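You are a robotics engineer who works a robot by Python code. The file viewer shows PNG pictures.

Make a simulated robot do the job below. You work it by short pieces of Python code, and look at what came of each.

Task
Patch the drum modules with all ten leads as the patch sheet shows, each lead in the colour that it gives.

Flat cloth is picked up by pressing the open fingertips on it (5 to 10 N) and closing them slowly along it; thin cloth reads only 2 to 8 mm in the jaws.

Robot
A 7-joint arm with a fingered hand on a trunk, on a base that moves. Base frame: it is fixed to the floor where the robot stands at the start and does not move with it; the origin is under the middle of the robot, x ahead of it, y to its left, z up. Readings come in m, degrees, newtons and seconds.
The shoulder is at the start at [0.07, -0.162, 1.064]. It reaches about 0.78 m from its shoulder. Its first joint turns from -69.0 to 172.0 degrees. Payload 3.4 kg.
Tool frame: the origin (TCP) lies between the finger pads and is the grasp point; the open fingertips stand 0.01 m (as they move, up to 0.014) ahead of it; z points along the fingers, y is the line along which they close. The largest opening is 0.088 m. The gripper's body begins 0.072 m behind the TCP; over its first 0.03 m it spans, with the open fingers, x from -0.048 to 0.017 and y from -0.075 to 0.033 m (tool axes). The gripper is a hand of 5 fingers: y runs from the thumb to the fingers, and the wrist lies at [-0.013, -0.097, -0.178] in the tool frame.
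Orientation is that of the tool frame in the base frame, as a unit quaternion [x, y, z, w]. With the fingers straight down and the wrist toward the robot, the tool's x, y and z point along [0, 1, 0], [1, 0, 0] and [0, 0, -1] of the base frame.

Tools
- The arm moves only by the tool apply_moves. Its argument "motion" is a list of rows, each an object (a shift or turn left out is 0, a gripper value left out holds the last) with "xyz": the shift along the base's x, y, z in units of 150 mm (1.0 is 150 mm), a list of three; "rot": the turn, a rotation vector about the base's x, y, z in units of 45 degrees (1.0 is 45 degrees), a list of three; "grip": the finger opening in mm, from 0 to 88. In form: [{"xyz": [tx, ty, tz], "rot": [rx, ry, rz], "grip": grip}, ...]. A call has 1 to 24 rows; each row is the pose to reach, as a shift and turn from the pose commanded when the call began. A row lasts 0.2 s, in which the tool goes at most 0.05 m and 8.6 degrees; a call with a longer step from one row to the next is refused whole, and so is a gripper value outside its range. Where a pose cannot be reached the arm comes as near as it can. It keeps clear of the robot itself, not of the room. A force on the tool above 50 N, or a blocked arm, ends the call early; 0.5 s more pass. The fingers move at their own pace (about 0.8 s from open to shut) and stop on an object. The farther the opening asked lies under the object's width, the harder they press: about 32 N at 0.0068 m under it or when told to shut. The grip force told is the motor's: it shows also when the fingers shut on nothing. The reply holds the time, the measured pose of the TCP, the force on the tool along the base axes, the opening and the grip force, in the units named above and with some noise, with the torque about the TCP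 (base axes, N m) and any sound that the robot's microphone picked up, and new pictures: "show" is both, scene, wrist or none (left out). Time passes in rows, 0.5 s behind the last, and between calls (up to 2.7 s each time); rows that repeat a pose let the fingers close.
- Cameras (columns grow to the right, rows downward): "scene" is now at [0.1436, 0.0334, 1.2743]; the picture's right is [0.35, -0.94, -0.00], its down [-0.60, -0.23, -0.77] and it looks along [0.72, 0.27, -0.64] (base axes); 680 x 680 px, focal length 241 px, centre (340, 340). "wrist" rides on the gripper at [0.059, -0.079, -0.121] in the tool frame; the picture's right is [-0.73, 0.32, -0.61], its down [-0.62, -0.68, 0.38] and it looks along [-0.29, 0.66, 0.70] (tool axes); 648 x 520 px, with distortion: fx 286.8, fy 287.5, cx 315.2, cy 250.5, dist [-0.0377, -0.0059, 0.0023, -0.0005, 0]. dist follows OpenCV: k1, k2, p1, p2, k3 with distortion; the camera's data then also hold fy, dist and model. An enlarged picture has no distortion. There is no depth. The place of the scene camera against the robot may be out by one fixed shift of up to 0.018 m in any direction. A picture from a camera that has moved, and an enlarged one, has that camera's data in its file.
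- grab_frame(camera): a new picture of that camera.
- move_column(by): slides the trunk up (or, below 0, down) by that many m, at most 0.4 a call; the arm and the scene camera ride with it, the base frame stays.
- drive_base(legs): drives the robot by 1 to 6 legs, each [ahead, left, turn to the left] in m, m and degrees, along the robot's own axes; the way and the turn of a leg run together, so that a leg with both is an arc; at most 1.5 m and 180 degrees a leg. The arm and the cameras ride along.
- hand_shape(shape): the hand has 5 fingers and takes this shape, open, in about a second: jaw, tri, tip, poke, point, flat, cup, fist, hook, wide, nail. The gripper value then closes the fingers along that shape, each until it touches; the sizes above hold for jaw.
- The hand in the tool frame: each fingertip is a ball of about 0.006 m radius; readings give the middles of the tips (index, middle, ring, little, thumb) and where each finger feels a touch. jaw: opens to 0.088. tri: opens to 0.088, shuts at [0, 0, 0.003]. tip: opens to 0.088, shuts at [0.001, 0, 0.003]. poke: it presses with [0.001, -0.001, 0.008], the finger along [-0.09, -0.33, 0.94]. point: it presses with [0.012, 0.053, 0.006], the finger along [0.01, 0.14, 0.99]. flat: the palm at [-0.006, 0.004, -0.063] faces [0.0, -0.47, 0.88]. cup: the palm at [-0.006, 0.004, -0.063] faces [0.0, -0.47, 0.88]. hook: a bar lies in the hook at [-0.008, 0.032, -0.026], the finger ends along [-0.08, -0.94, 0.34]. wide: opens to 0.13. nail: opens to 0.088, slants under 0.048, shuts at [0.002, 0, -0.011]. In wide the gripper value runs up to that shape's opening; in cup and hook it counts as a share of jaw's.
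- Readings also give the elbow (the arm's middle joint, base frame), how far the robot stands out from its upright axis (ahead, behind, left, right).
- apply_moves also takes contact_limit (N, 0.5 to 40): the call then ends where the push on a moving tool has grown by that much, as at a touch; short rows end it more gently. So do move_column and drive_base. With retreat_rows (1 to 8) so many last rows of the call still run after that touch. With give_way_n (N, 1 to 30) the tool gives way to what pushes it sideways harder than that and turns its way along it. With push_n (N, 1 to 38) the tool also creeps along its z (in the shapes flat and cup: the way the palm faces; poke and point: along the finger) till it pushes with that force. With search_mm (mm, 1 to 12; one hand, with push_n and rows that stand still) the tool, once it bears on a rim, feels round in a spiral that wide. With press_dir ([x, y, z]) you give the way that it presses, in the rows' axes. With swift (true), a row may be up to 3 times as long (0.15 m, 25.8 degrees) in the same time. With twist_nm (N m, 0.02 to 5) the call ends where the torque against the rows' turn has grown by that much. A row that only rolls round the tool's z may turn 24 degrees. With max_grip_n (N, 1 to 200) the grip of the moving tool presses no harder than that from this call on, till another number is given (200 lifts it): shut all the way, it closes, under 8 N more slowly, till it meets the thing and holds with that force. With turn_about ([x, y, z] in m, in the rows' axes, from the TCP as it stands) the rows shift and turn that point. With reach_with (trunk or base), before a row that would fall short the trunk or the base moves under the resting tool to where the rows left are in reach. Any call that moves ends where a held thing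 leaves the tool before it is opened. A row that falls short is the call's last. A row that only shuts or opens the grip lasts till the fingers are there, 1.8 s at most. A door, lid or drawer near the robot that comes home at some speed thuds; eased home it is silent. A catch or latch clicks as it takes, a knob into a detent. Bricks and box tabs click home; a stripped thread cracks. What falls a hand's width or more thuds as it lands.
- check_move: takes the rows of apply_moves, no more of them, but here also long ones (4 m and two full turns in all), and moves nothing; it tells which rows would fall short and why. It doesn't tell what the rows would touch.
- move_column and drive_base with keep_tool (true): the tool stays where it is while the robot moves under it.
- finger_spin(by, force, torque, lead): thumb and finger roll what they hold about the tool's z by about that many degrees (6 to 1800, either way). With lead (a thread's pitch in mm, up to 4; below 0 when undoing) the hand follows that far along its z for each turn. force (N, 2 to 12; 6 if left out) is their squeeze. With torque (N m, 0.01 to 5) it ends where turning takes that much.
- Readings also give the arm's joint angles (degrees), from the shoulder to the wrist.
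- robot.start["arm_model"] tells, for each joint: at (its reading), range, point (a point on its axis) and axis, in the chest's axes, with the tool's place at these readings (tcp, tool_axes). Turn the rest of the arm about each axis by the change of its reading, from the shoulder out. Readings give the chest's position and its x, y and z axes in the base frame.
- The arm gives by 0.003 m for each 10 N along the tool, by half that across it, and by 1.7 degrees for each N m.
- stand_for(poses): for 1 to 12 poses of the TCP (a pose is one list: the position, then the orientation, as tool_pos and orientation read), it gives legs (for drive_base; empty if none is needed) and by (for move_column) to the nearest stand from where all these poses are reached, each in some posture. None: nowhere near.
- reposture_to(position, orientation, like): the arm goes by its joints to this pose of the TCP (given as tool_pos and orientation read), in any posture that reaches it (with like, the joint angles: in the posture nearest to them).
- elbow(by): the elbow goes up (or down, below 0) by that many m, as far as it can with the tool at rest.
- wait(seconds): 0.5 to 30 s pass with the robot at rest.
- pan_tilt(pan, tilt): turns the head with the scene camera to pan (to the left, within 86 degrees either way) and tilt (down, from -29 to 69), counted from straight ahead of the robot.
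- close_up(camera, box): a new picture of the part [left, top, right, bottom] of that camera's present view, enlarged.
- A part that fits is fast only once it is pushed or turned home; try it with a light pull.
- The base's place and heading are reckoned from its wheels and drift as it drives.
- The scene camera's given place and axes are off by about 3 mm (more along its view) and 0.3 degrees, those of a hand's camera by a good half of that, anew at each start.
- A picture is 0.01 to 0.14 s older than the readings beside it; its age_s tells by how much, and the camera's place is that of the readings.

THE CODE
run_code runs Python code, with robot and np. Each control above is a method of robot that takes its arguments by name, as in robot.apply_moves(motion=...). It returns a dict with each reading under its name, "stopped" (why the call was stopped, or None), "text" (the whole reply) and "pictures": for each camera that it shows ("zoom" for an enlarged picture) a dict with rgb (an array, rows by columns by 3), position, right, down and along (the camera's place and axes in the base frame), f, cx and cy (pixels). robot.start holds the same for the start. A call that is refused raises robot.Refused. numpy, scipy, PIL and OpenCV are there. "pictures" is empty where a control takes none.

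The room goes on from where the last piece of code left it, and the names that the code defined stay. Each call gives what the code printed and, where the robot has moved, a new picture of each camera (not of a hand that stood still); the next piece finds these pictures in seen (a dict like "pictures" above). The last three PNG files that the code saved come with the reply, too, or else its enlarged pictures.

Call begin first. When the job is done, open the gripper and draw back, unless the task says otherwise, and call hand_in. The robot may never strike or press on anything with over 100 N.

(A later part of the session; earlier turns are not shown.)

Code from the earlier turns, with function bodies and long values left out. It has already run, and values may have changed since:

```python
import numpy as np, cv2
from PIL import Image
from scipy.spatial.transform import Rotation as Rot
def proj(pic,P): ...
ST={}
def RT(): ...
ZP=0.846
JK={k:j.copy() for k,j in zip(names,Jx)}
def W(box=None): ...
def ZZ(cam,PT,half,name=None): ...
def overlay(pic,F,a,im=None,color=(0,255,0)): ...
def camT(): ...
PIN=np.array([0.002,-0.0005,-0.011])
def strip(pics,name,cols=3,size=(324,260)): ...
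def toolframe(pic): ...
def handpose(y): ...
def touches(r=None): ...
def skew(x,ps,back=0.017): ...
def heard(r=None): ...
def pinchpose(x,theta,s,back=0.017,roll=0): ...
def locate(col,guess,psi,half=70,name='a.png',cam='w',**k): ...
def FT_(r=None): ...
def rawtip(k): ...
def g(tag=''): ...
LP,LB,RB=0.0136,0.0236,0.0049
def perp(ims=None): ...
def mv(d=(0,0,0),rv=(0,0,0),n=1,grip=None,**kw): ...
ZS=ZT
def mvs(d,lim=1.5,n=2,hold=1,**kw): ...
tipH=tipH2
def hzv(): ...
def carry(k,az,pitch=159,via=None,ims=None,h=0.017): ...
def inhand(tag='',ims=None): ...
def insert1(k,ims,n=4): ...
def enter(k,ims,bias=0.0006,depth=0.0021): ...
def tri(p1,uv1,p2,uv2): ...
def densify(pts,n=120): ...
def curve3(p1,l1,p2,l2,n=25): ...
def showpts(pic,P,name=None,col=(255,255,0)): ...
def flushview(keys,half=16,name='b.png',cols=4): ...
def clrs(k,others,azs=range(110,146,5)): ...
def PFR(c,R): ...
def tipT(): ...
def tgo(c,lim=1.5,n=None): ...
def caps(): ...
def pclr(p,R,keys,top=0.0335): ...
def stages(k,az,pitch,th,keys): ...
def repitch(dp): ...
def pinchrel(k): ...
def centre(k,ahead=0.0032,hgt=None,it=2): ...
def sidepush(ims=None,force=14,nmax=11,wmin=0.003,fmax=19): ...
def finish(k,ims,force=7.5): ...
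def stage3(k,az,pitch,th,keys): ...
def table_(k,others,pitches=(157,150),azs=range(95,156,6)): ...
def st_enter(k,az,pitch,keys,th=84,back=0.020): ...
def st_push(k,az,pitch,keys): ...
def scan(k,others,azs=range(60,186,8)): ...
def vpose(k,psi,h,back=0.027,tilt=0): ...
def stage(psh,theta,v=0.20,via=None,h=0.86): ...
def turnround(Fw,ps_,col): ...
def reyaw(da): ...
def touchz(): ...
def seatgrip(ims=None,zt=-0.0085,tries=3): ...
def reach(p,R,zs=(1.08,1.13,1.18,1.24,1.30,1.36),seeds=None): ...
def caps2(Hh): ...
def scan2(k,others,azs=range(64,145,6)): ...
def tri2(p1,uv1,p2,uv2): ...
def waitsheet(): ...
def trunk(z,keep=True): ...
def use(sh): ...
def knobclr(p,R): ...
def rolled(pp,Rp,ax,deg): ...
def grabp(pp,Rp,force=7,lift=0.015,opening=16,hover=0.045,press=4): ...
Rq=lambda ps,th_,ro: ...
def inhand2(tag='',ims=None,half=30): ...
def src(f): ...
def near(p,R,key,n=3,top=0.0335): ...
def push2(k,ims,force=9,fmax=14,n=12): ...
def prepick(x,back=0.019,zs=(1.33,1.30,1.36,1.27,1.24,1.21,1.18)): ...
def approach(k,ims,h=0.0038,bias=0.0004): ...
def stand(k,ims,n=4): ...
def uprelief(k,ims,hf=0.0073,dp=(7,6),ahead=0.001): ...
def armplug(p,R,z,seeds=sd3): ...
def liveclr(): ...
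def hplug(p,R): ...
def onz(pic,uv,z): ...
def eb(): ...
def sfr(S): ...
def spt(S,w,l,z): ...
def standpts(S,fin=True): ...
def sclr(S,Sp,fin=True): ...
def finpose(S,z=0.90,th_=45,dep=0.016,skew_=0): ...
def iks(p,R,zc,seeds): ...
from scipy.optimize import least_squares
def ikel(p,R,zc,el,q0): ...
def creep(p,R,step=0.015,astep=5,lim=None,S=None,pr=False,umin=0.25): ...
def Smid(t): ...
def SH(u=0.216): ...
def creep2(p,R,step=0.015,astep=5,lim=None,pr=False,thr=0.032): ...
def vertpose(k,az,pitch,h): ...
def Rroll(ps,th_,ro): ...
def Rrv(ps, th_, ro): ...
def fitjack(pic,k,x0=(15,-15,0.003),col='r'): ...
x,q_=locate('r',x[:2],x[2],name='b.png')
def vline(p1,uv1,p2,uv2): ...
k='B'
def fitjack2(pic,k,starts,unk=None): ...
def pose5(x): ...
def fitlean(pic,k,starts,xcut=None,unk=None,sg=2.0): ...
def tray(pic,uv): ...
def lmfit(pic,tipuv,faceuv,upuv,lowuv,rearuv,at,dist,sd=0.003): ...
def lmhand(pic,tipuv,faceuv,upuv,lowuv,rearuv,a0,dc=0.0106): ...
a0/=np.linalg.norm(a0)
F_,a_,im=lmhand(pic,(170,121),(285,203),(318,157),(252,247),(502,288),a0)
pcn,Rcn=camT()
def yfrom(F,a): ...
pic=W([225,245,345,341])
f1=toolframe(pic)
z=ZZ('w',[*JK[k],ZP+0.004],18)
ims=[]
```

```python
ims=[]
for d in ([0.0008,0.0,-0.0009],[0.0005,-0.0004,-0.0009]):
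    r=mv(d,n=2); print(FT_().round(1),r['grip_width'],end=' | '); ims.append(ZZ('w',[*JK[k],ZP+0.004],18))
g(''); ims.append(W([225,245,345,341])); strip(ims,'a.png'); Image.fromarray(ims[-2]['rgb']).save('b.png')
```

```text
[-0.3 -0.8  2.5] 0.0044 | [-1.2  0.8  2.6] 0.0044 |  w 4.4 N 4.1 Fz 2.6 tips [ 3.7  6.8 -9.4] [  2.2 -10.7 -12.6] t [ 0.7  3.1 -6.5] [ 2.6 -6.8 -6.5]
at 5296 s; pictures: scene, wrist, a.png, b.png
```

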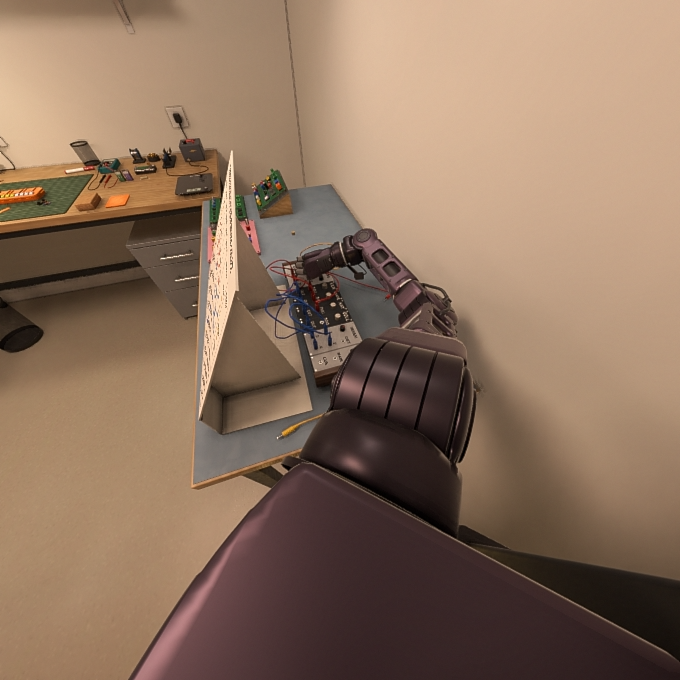

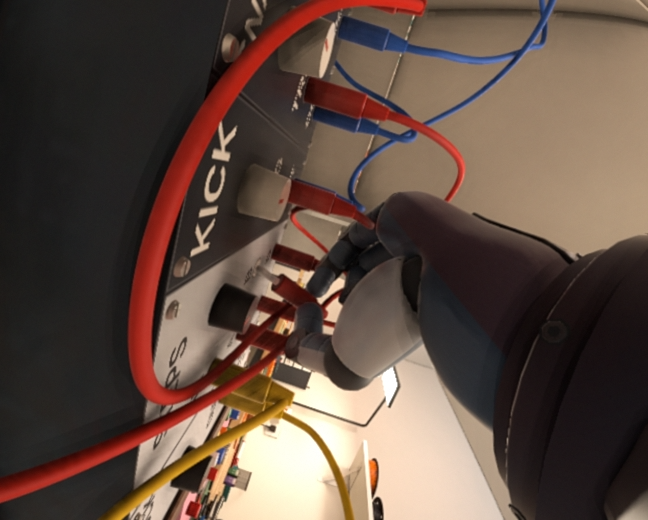

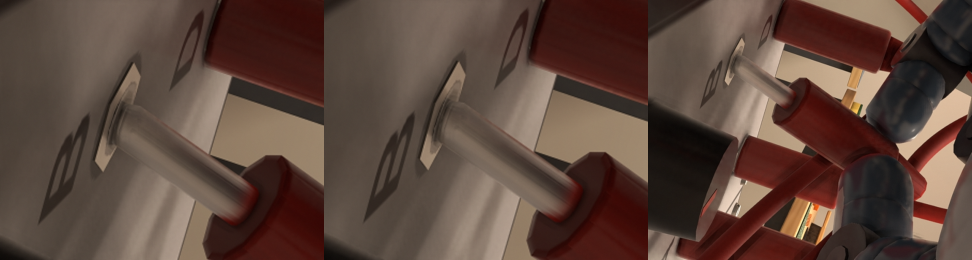

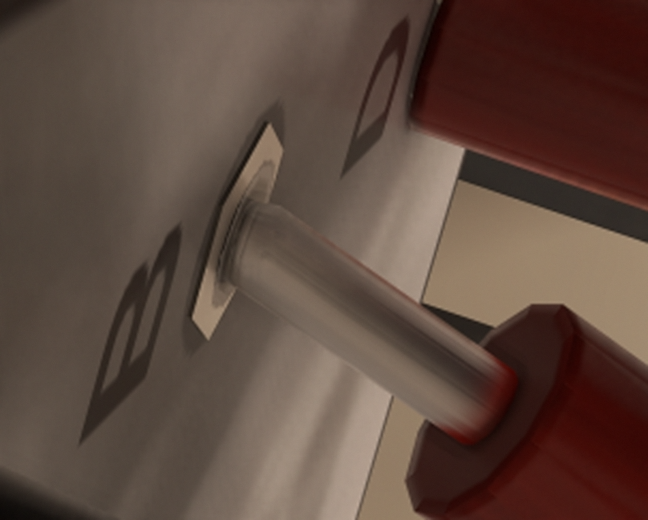

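```python
ims=[]; hd=np.array([0.645,-0.763])
p00=camT()[0]
for dh,dz in [(0.003,0.0009),(0.003,0.0008),(0.003,0.0003)]:
    r=mv(np.r_[hd*dh,dz],n=2); print(FT_().round(1),end=' '); g(''); ims.append(W([225,245,345,341]))
    if r['grip_width']<0.0025: break
print((camT()[0]-p00)*1000); z=ZZ('w',[*JK[k],ZP+0.004],18); strip(ims,'a.png'); Image.fromarray(z['rgb']).save('b.png')
```

```text
[-1.1  0.6  3. ]  w 4.3 N 4.0 Fz 3.0 tips [ 3.7  6.8 -9.4] [  2.2 -10.7 -12.6] t [ 1.8  2.9 -6.3] [ 3.9 -6.6 -7.6]
[-1.2  0.2  2.8]  w 4.3 N 3.9 Fz 2.8 tips [ 3.7  6.8 -9.4] [  0.9 -11.  -12.3] t [ 0.   2.6 -6.4] [ 2.3 -5.6 -7.6]
[-1.2 -0.2  2.9]  w 4.1 N 3.8 Fz 2.9 tips [ 3.7  6.8 -9.4] [  0.9 -11.  -12.3] t [ 0.6  2.9 -6.4] [-0.4 -7.1 -7.3]
[ 5.7581 -8.1202  2.2301]
at 5299 s; pictures: scene, wrist, a.png, b.png
```

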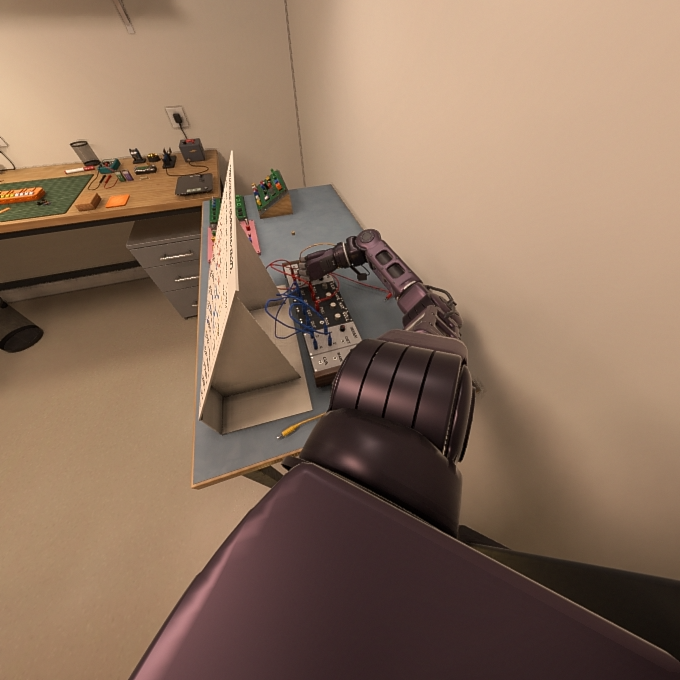

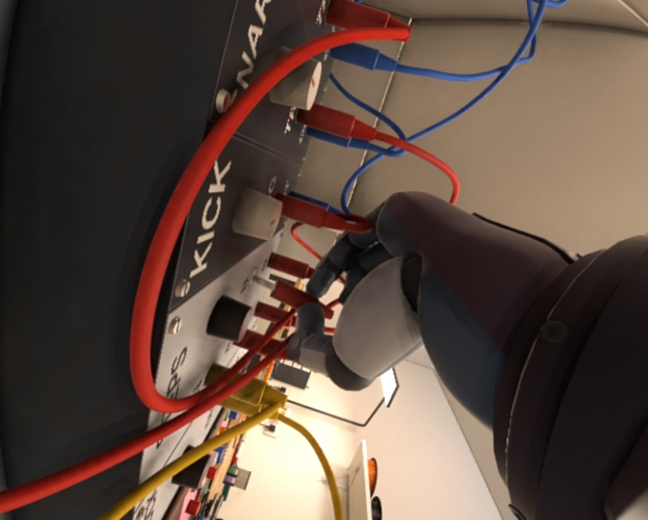

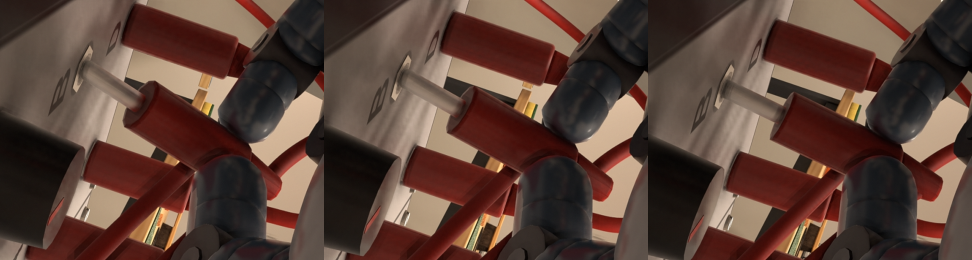

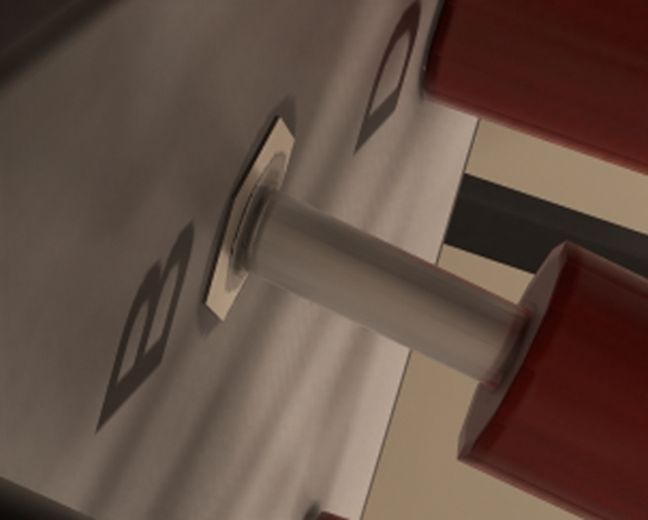

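```python
ims=[]
for dh,dz in [(0.0028,-0.0002),(0.0025,-0.0005),(0.0018,-0.0008),(0,-0.0012),(0,-0.0012)]:
    r=mv(np.r_[hd*dh,dz],n=2); print(FT_().round(1),heard(),end=' '); g(''); ims.append(W([225,245,345,341]))
    if r['grip_width']<0.0025 or r['force'][2]>6: break
print((camT()[0]-p00)*1000); z=ZZ('w',[*JK[k],ZP+0.004],18); strip(ims,'a.png'); Image.fromarray(z['rgb']).save('b.png'); pinchrel(k)
```

```text
[-1.1  0.4  2.8] []  w 4.1 N 3.8 Fz 2.8 tips [ 3.7  6.8 -9.4] [  0.9 -11.  -12.3] t [ 0.3  2.8 -6.5] [ 0.3 -6.4 -5.6]
[-1.6 -0.   2. ] []  w 4.1 N 4.2 Fz 2.0 tips [ 3.7  6.8 -9.4] [  0.9 -11.  -12.3] t [-0.5  3.2 -5.8] [-0.9 -5.7 -6.2]
[-1.3 -0.8  2.3] []  w 4.1 N 4.1 Fz 2.3 tips [ 3.7  6.8 -9.4] [  0.9 -11.  -12.3] t [-0.1  3.3 -6.1] [-1.3 -5.9 -6.8]
[-1.4 -0.6  3.8] []  w 4.1 N 4.0 Fz 3.8 tips [ 3.7  6.8 -9.4] [  0.9 -11.  -12.3] t [ 0.3  3.4 -6.1] [-0.4 -6.3 -6.2]
[-1.3 -0.4  4.6] []  w 4.0 N 3.6 Fz 4.6 tips [ 3.7  6.8 -9.4] [  0.9 -11.  -12.3] t [ 0.3  2.2 -5.7] [-1.2 -6.5 -6. ]
[ 11.1143 -12.892   -0.6474]
n 2 jack ahead 2.0 side -0.8 pinch height 29.2
at 5302 s; pictures: scene, wrist, a.png, b.png
```

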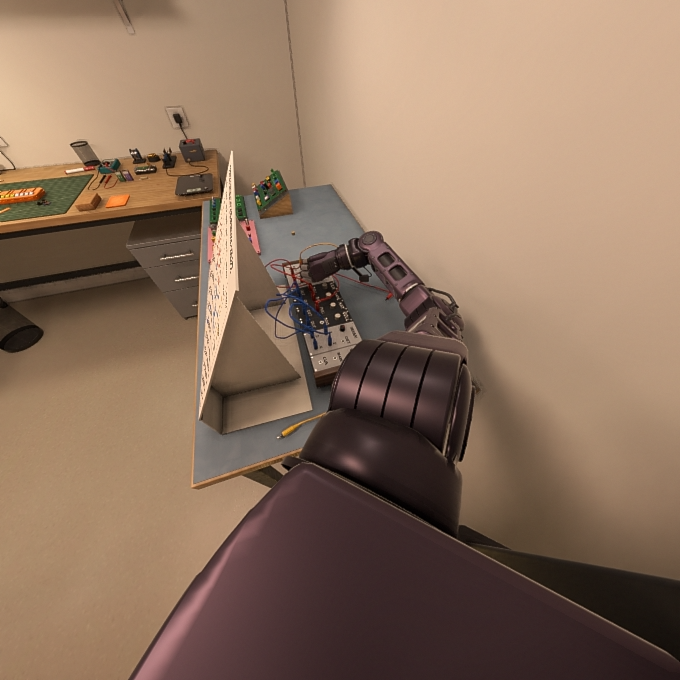

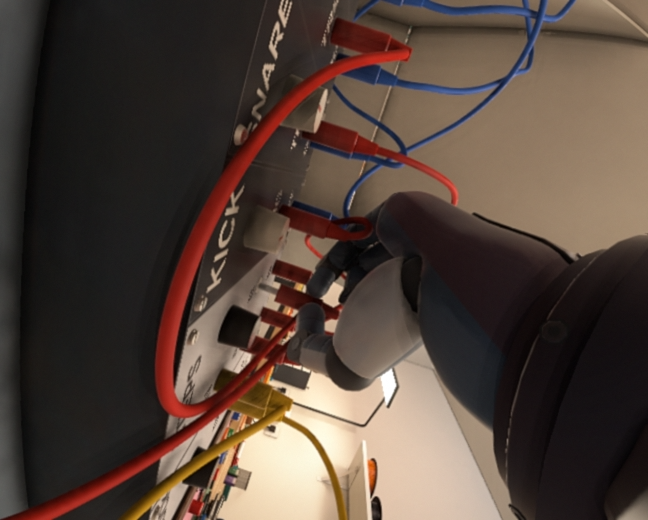

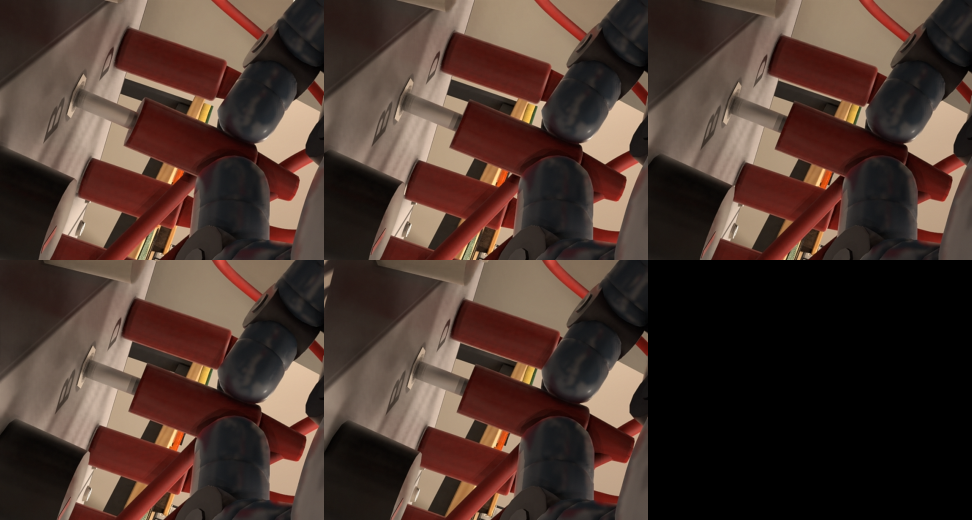

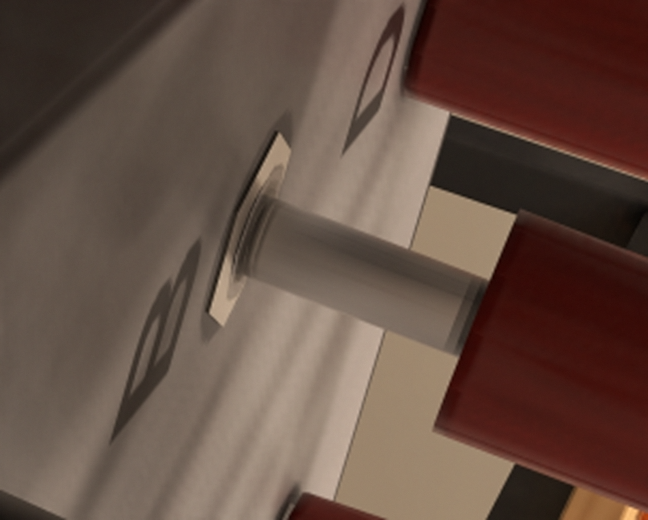

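```python
ims=[]
for dh,dz in [(0.0012,-0.0006),(0.0004,-0.0011)]:
    r=mv(np.r_[hd*dh,dz],n=2); print(FT_().round(1),heard(),end=' '); g(''); ims.append(W([225,245,345,341]))
    if r['grip_width']<0.0025 or r['force'][2]>6.5: break
z=ZZ('w',[*JK[k],ZP+0.004],18); strip(ims,'a.png'); Image.fromarray(z['rgb']).save('b.png'); pinchrel(k); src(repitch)
```

```text
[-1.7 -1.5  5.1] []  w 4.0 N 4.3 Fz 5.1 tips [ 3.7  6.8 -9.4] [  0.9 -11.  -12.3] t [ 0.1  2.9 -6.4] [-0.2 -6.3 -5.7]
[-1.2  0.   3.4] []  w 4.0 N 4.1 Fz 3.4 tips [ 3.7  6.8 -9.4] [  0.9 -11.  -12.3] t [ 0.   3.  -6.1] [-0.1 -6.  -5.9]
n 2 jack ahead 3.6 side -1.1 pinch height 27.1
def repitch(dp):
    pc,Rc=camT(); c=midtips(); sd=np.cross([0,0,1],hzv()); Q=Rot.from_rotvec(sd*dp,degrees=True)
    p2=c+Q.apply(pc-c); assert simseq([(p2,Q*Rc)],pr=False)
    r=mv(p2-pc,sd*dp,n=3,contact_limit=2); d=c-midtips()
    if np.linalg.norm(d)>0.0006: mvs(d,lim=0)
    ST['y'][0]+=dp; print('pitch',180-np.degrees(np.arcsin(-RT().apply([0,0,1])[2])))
at 5303 s; pictures: scene, wrist, a.png, b.png
```

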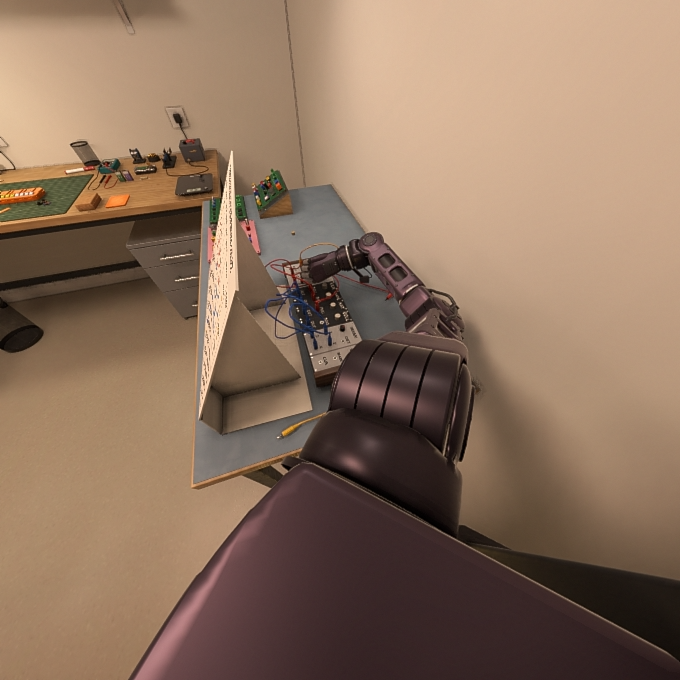

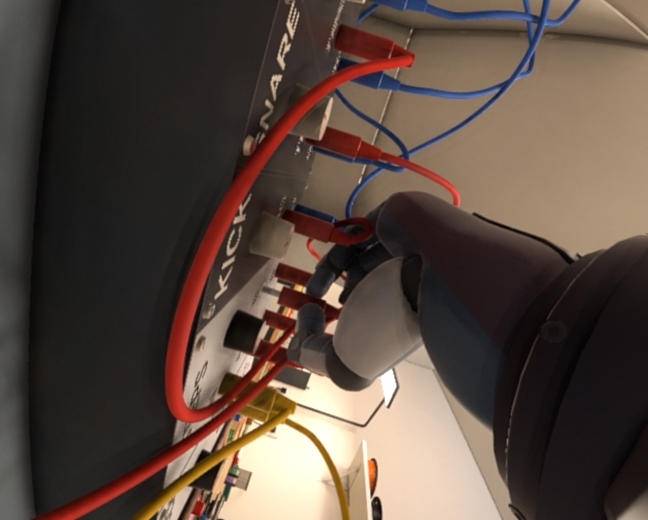

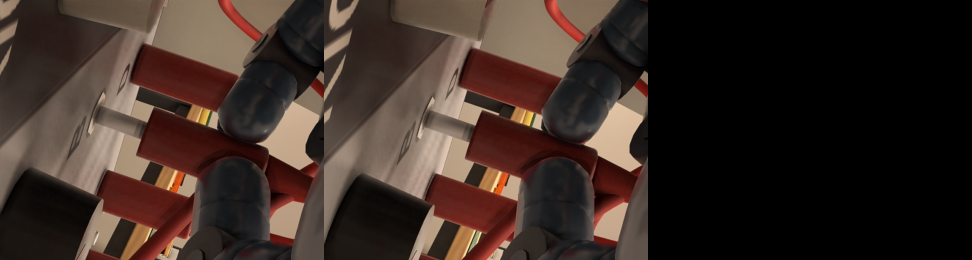

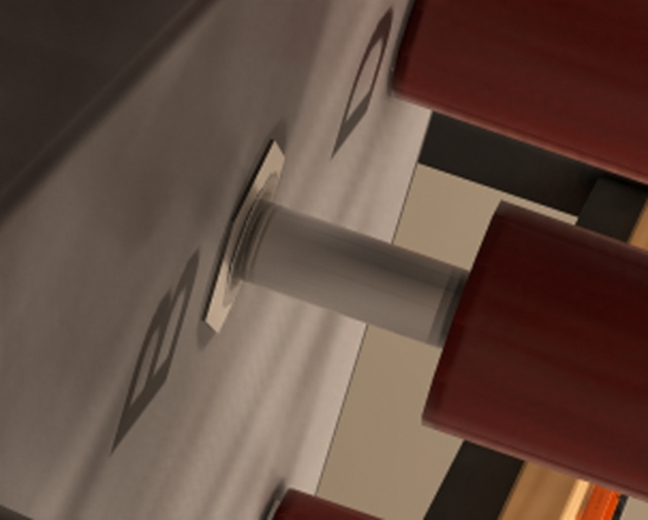

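```python
ims=[]
o=uprelief(k,ims,hf=0.0088,dp=(7,6),ahead=0.001); g(''); print(FT_().round(1)); ims.append(W([225,245,345,341])); strip(ims,'a.png'); Image.fromarray(ims[-1]['rgb']).save('b.png')
```

```text
pitch 145.1617644047033
pitch 139.2823059076996
n 1 jack ahead 2.9 side -1.1 pinch height 31.4
n 1 jack ahead 3.8 side 0.2 pinch height 36.9
n 2 jack ahead 0.3 side -0.2 pinch height 35.7
n 2 jack ahead 1.0 side 0.3 pinch height 36.3
 hand [-52.4  -1.1  26.8  -5.3  -0.4] q 179 grip 0.0117 0.1
outward offset mm 5.3 back 26.9
TCP [0.31  0.432 0.878] zc 1.12 J [ -18.   64.   34.   71.  119.  -70. -134.] arm {'wall': 0.034} hand {}
 w 11.7 N 0.1 Fz 0.1 tips [  2.3  10.9 -10.6] [  1.7 -13.  -11.9] t None None
[ 0.1 -0.7  0.1]
at 5312 s; pictures: scene, wrist, a.png, b.png
```

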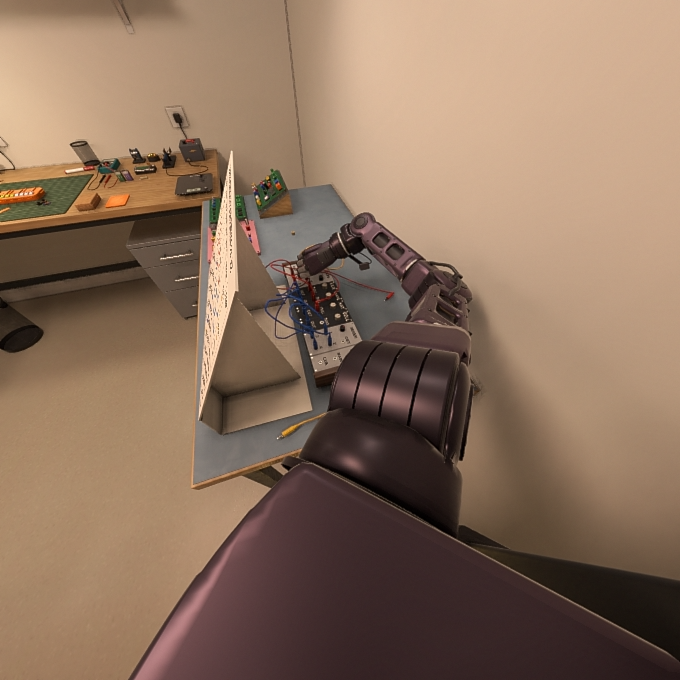

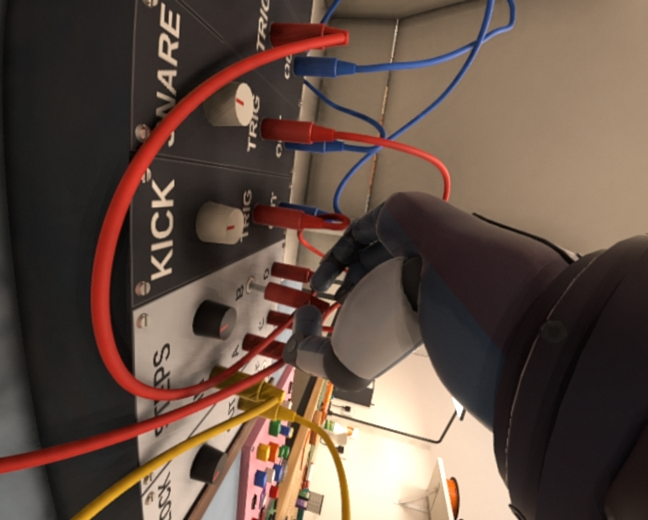

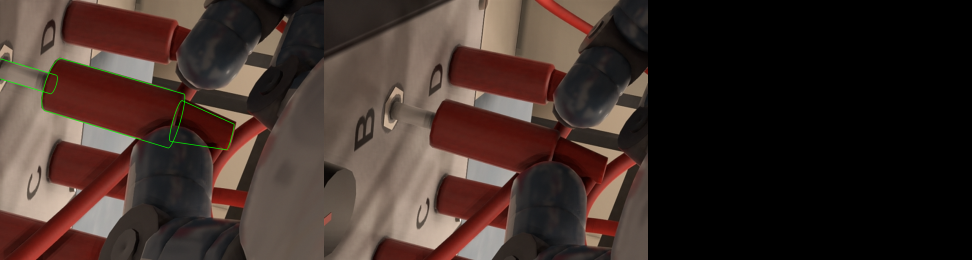

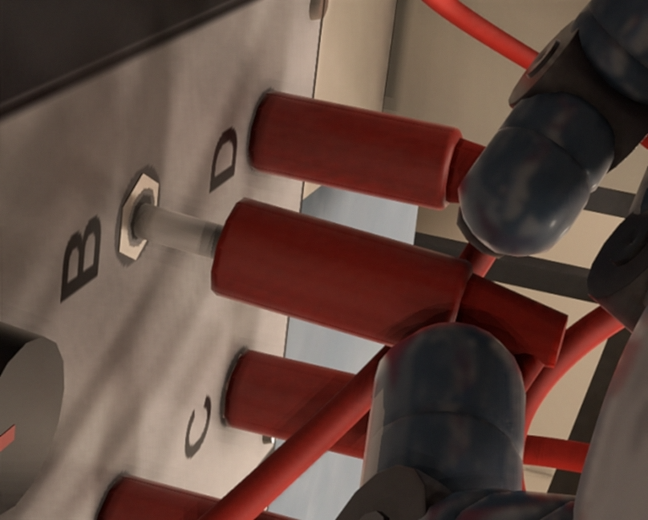

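```python
ims=[]; mvs(hzv()*0.0033+[0,0,0.0002],lim=0); o=perp(ims); print(FT_().round(1))
if o<0.0033:
    r=mv(grip=0,n=7,max_grip_n=4); g('closed'); ims.append(W([225,245,345,341])); pinchrel(k)
strip(ims,'a.png')
```

```text
hand [-58.2  -3.4  27.3  -3.5  -0.5] q 178 grip 0.0117 0.0
outward offset mm 3.6 back 27.4
[0.3 0.3 0.2]
at 5313 s; pictures: scene, wrist, a.png
```

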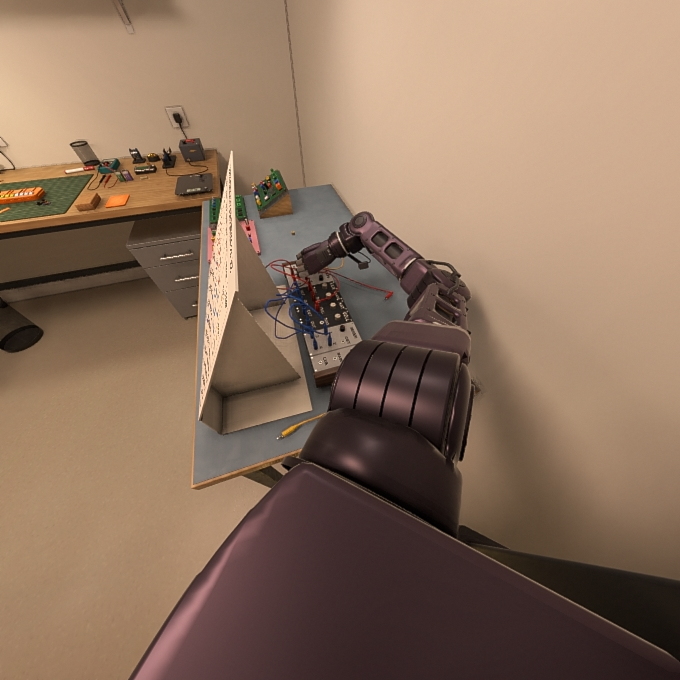

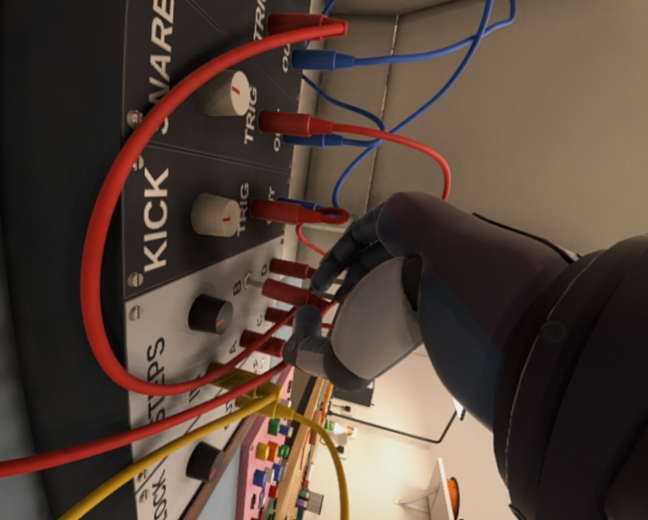

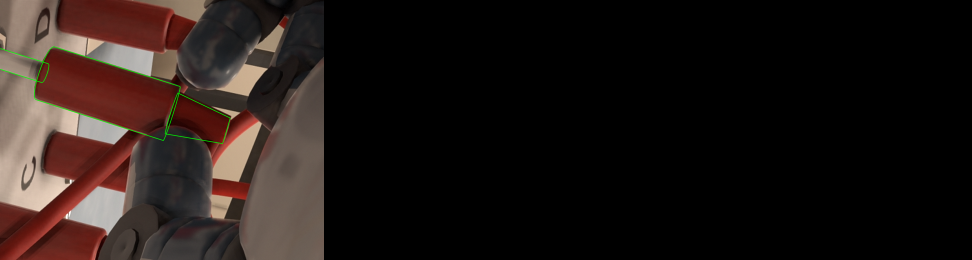

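```python
ims=[]; mvs(hzv()*0.002+[0,0,-0.0003],lim=0); o=perp(ims); print(FT_().round(1))
if o<0.0033:
    r=mv(grip=0,n=7,max_grip_n=4); g('closed'); ims.append(W([225,245,345,341])); pinchrel(k); Image.fromarray(ims[-1]['rgb']).save('b.png')
strip(ims,'a.png')
```

```text
hand [-59.9  -3.8  28.   -2.5  -0.5] q 177 grip 0.0117 0.1
outward offset mm 2.6 back 28.2
[-0.   0.7 -0.1]
closed w 3.4 N 4.0 Fz 0.7 tips [ 2.7  6.8 -9.3] [  1.7  -9.2 -11. ] t [ 5.   4.1 -6.7] [ 6.  -5.2 -7.9]
n 2 jack ahead -5.5 side 0.2 pinch height 36.6
at 5319 s; pictures: scene, wrist, b.png, a.png
```

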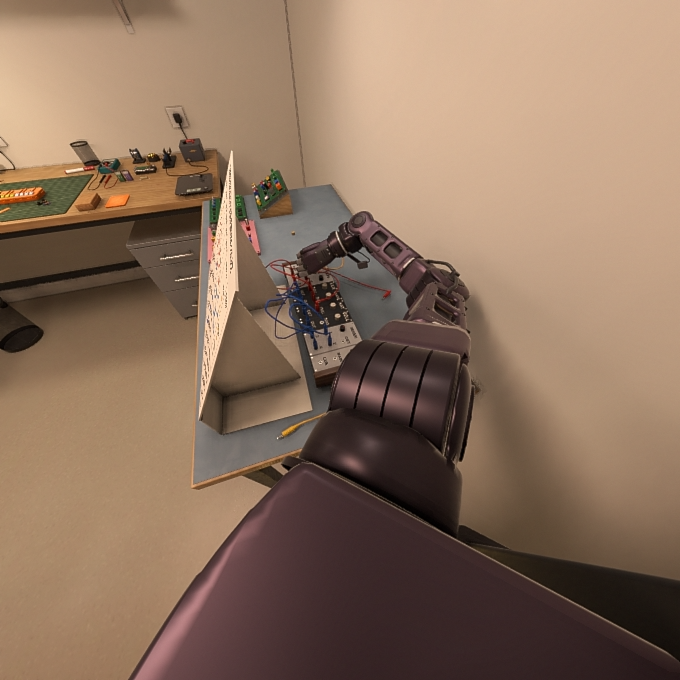

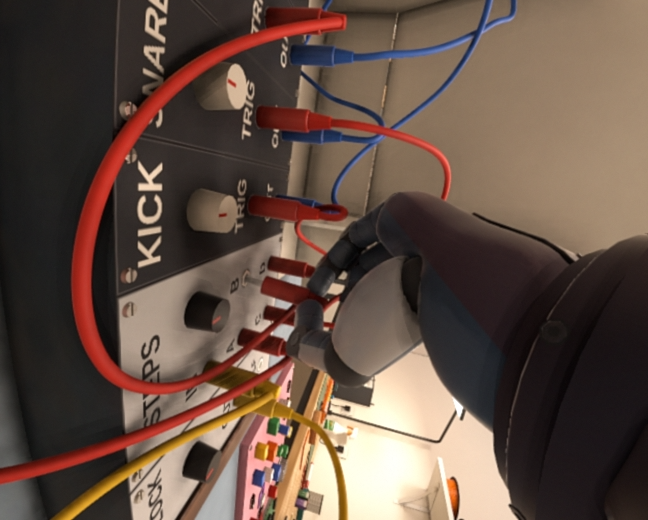

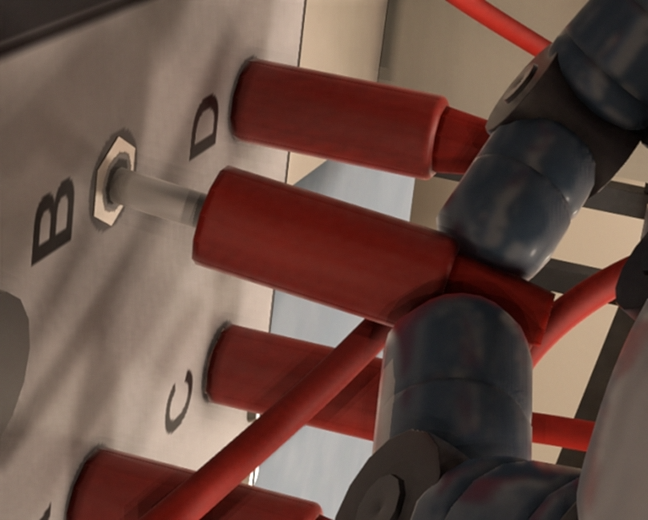

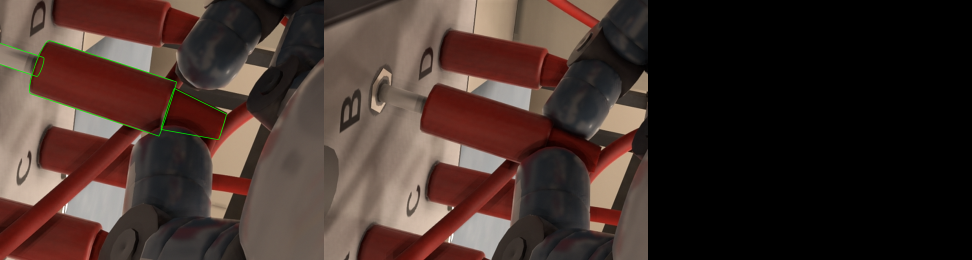

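```python
ims=[]
for i in range(3):
    r=mv(-hzv()*0.0026+[0,0,0.0001],n=2); print(FT_().round(1),end=' '); g('')
d=pinchrel(k); ims.append(W([225,245,345,341])); strip(ims,'a.png'); Image.fromarray(ims[-1]['rgb']).save('b.png')
```

```text
[-1.2 -0.3 -0.1]  w 3.4 N 4.2 Fz -0.1 tips [ 2.7  6.8 -9.3] [  1.7  -9.2 -11. ] t [ 6.2  3.6 -7.9] [ 4.9 -4.9 -7.8]
[-0.6 -0.   2.1]  w 3.4 N 4.0 Fz 2.1 tips [ 2.7  6.8 -9.3] [  1.7  -9.2 -11. ] t [ 5.5  4.3 -7.1] [ 4.6 -4.8 -7.5]
[-0.4 -0.1  2.4]  w 3.4 N 4.0 Fz 2.4 tips [ 2.7  6.8 -9.3] [  1.7  -9.2 -11. ] t [ 4.6  4.1 -5.9] [ 5.  -5.3 -7.1]
n 2 jack ahead 2.3 side 0.8 pinch height 37.2
at 5321 s; pictures: scene, wrist, a.png, b.png
```

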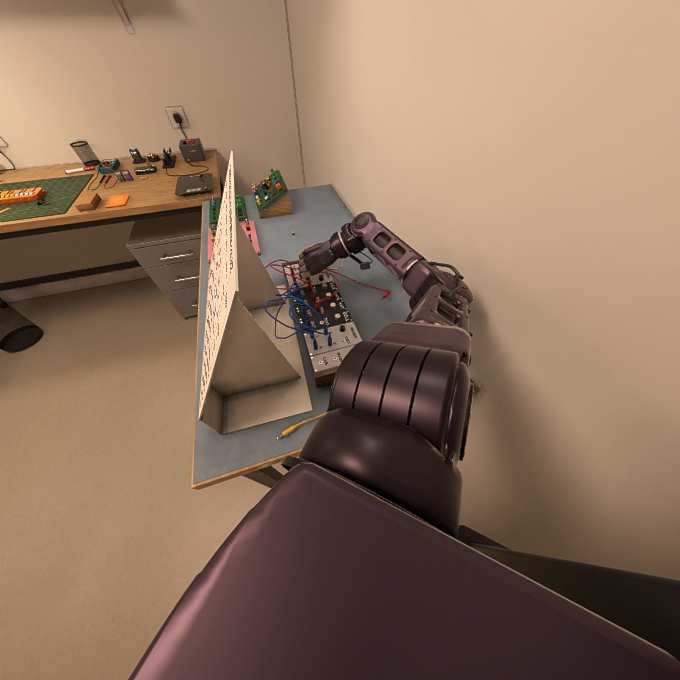

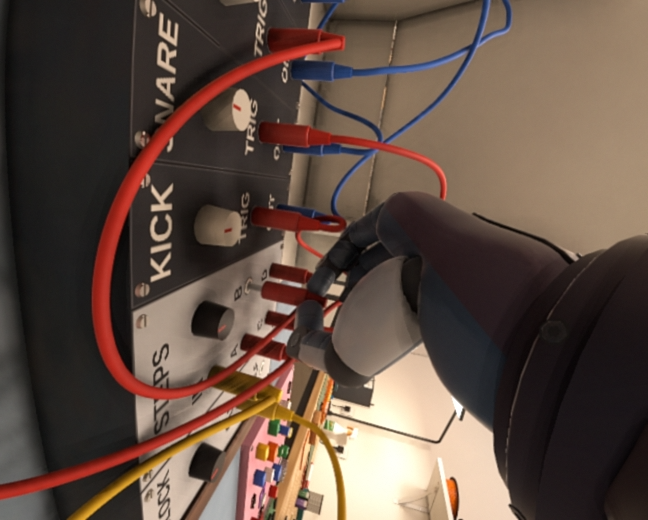

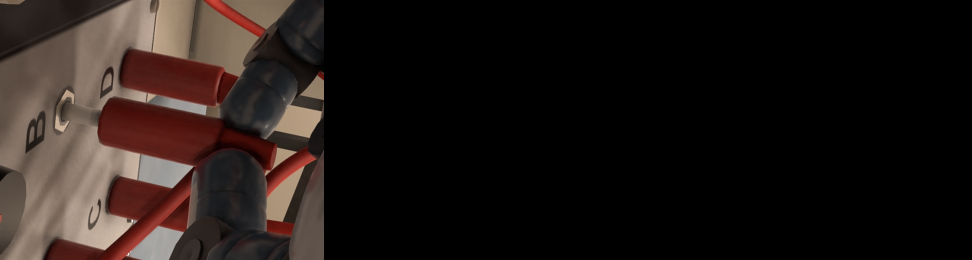

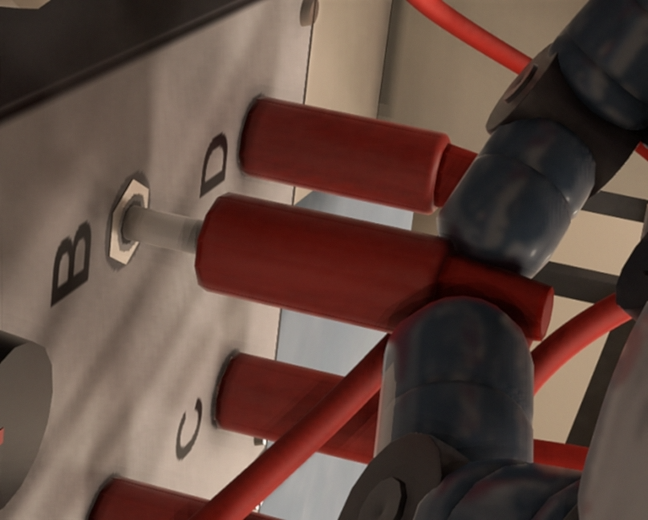

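```python
ims=[]; ST['col']='r'; snap=push2(k,ims,force=9,n=14); g(''); strip(ims,'a.png'); Image.fromarray(W([225,245,345,341])['rgb']).save('b.png')
```

```text
firm w 2.8 N 9.3 Fz 2.0 tips [ 2.7  6.8 -9.3] [  1.7  -9.2 -11. ] t [ 4.4  4.4 -6.5] [ 5.2 -5.7 -5. ]
0 [0.7 0.5 3.5] 0.0028 [] | 1 [-0.7  0.4  2.6] 0.0028 [] | 2 [-0.4  1.9  4. ] 0.0028 [] | 3 [-1.2  1.5  4.1] 0.0024 [] | 4 [-1.2  0.8  6.4] 0.0024 [] | 5 [-1.8 -0.4  8.9] 0.0027 [] | 6 [-1.6 -0.6  9.5] 0.0027 [] | 7 [-1.9 -0.4  9.9] 0.0027 [] | 8 [-1.4  1.4 12.8] 0.0031 [] | 9 [-1.5 -0.7 10.2] 0.0031 [] | 10 [-1.9 -0.1 10.5] 0.0031 ['heard: snap'] | 11 [-2.6  0.5 12.3] 0.0031 [] | snap True
unloaded [-0.7, 0.7, 0.7]
 w 1.9 N 8.9 Fz 0.7 tips [ 2.7  6.8 -9.3] [  1.8  -8.5 -10.8] t [ 5.3  3.6 -4.9] [ 6.  -5.2 -6.7]
at 5333 s; pictures: scene, wrist, a.png, b.png
```

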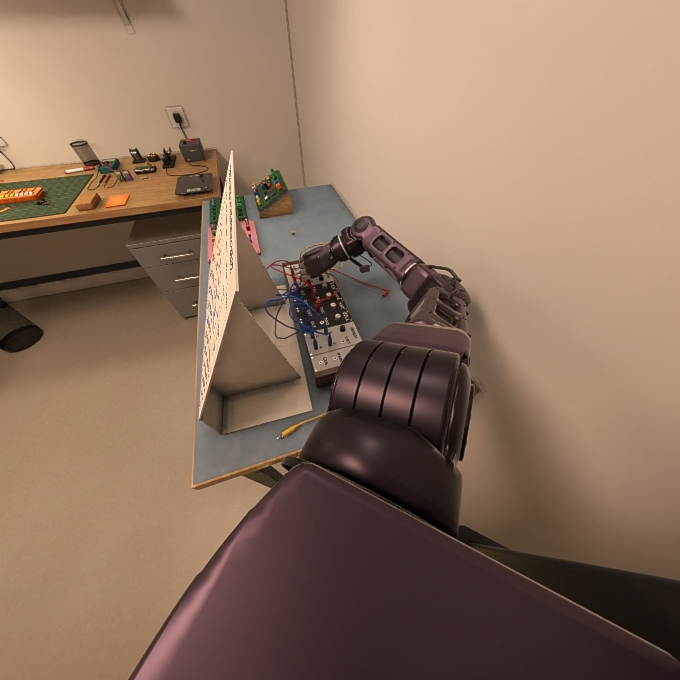

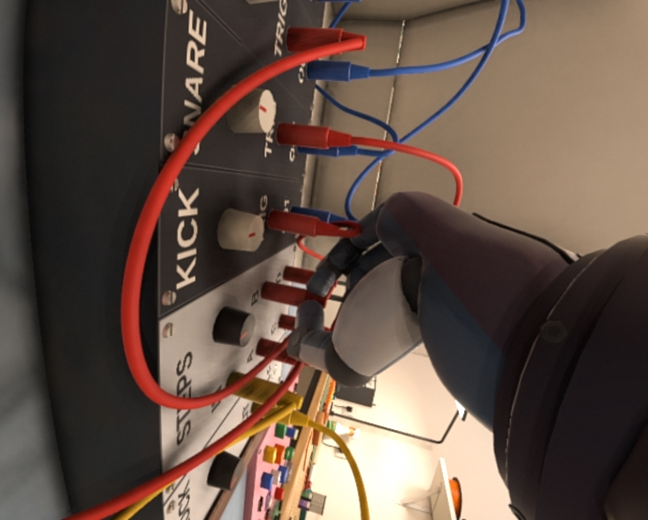

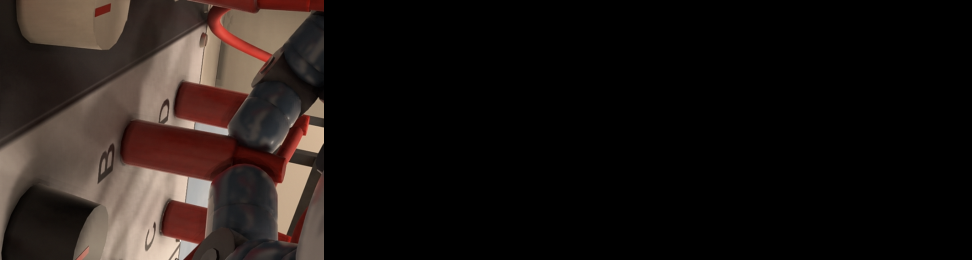

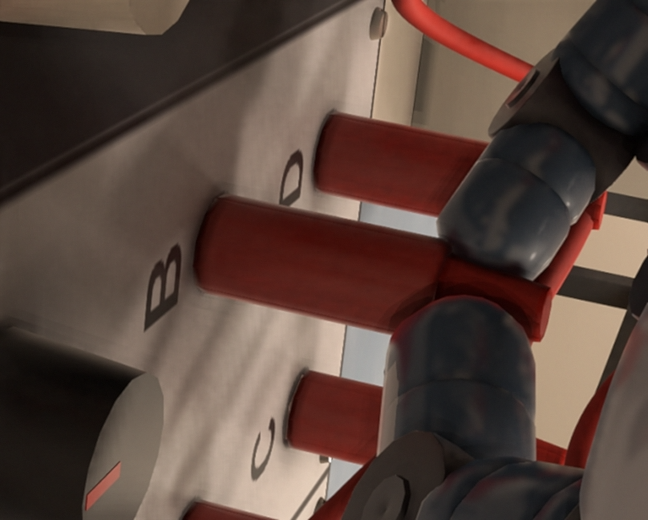

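```python
r=mv(grip=14,n=4,max_grip_n=5); print(FT_().round(1),touches())
R0=RT(); ims=[]
for d in ([0,0,0.004],R0.apply([0,0,-0.012])+[0,0,0.002],R0.apply([0,0,-0.018])+[0,0,0.006],[0.01,-0.005,0.03]):
    r=mv(d,n=4,contact_limit=2.5); print(FT_().round(1),r['stopped'] and 'STOP',touches()); ims.append(W([150,150,420,366]))
    if r['stopped']: break
strip(ims,'a.png'); eb(); b=ZZ('h',[0.40,0.42,0.85],75,'b.png')
```

```text
[-1.4  0.2  0.2] none
[ 0.1  0.4 -0.1] None none
[-0.4 -0.6 -1. ] None none
[elbow] [-0.   0.6  0. ] None none
[elbow] [0.9 0.8 1. ] None none
elbow [0.531 0.107 0.993] [ -25.   61.   53.   80.  114.  -79. -123.] 1.117 None []
at 5342 s; pictures: scene, wrist, a.png, b.png
```

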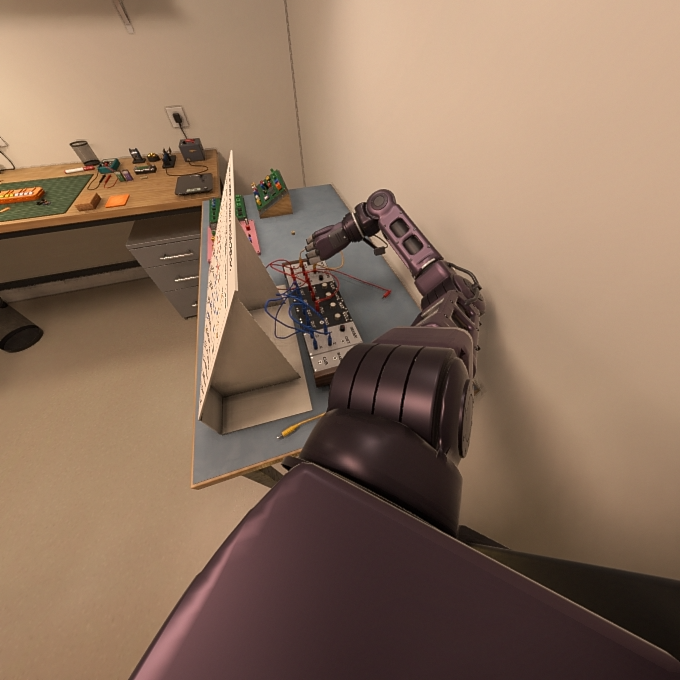

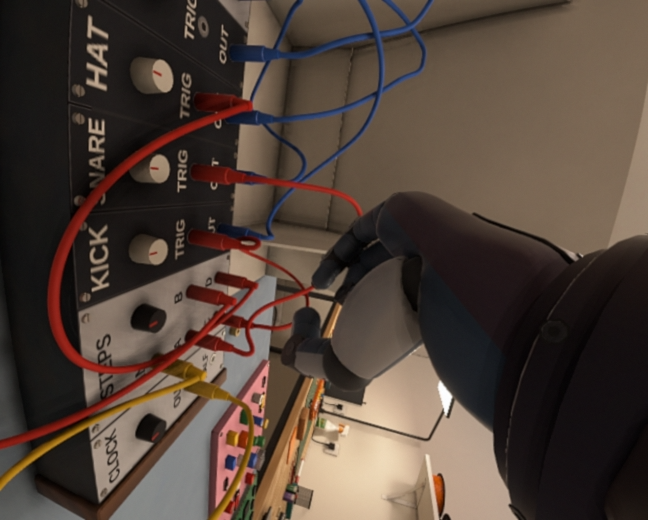

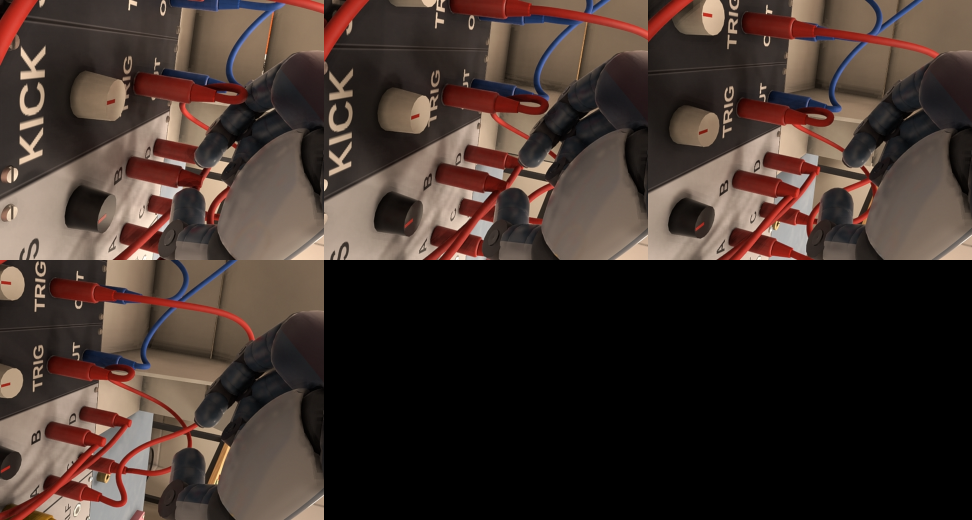

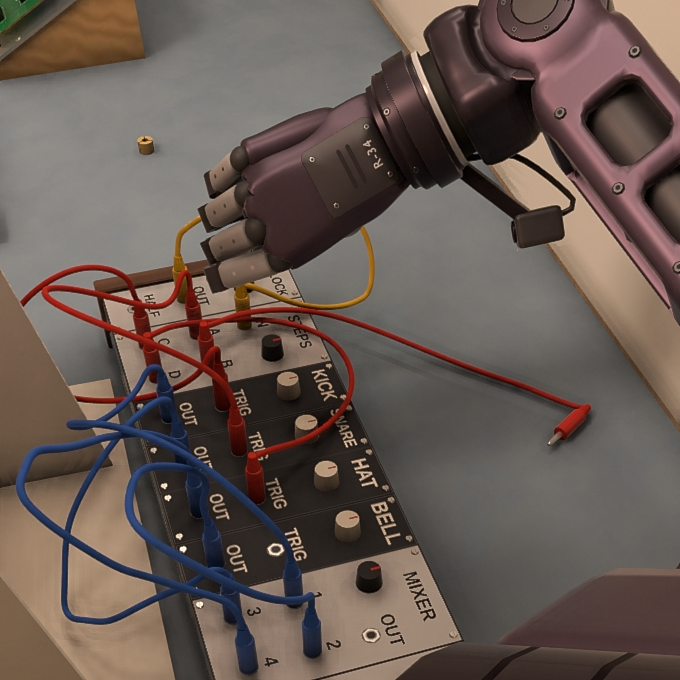

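```python
t_=onz(b,(551,442),ZS+RB); f_=onz(b,(560,432),ZS+RB); e_=onz(b,(586,407),ZS+RB); ps=np.degrees(np.arctan2(*(t_-e_)[[1,0]])); print(t_,f_,e_,ps)
trunk(1.24); eb()
x,q_=locate('r',f_[:2],ps,half=22,name='b.png',cam='h')
for t2 in (83,92,99,105,110):
    for ph in (200,209,218):
        pp,Rp=pinchpose(skew(x,ph,back=0.0205),t2,1,back=0.0205); print(t2,ph,reach(pp,Rp,zs=(1.18,1.24,1.3,1.36),seeds=[[-5,40,50,60,50,-60,-40]]))
```

```text
[0.5181 0.3343 0.8049] [0.5274 0.3412 0.8049] [0.5536 0.3582 0.8049] -146.16341274936374
Traceback (most recent call last):
  File "code797", line 2, in <module>
    trunk(1.24); eb()
    ~~~~~^^^^^^
  File "code418", line 4, in trunk
    z0=ST['r']['chest position'][2]; _trunk0(z,keep); z1=ST['r']['chest position'][2]
                                     ~~~~~~~^^^^^^^^
  File "code203", line 34, in trunk
    cl=clear(armspheres(np.array([toT(x) for x in fk(q)[2]@C.T+c2]))); assert e<0.002 and min(cl.values())>0.02,(t,e,cl)
                                                                              ^^^^^^^^^^^^^^^^^^^^^^^^^^^^^^^^^
AssertionError: (np.float64(0.2), np.float64(1.7937523040139254e-09), {'wall': 0.02, 'table': 0.139, 'case': 0.139, 'sheet': 0.101, 'lamp': 0.483})
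at 5342 s; pictures: none, as the robot has not moved
```

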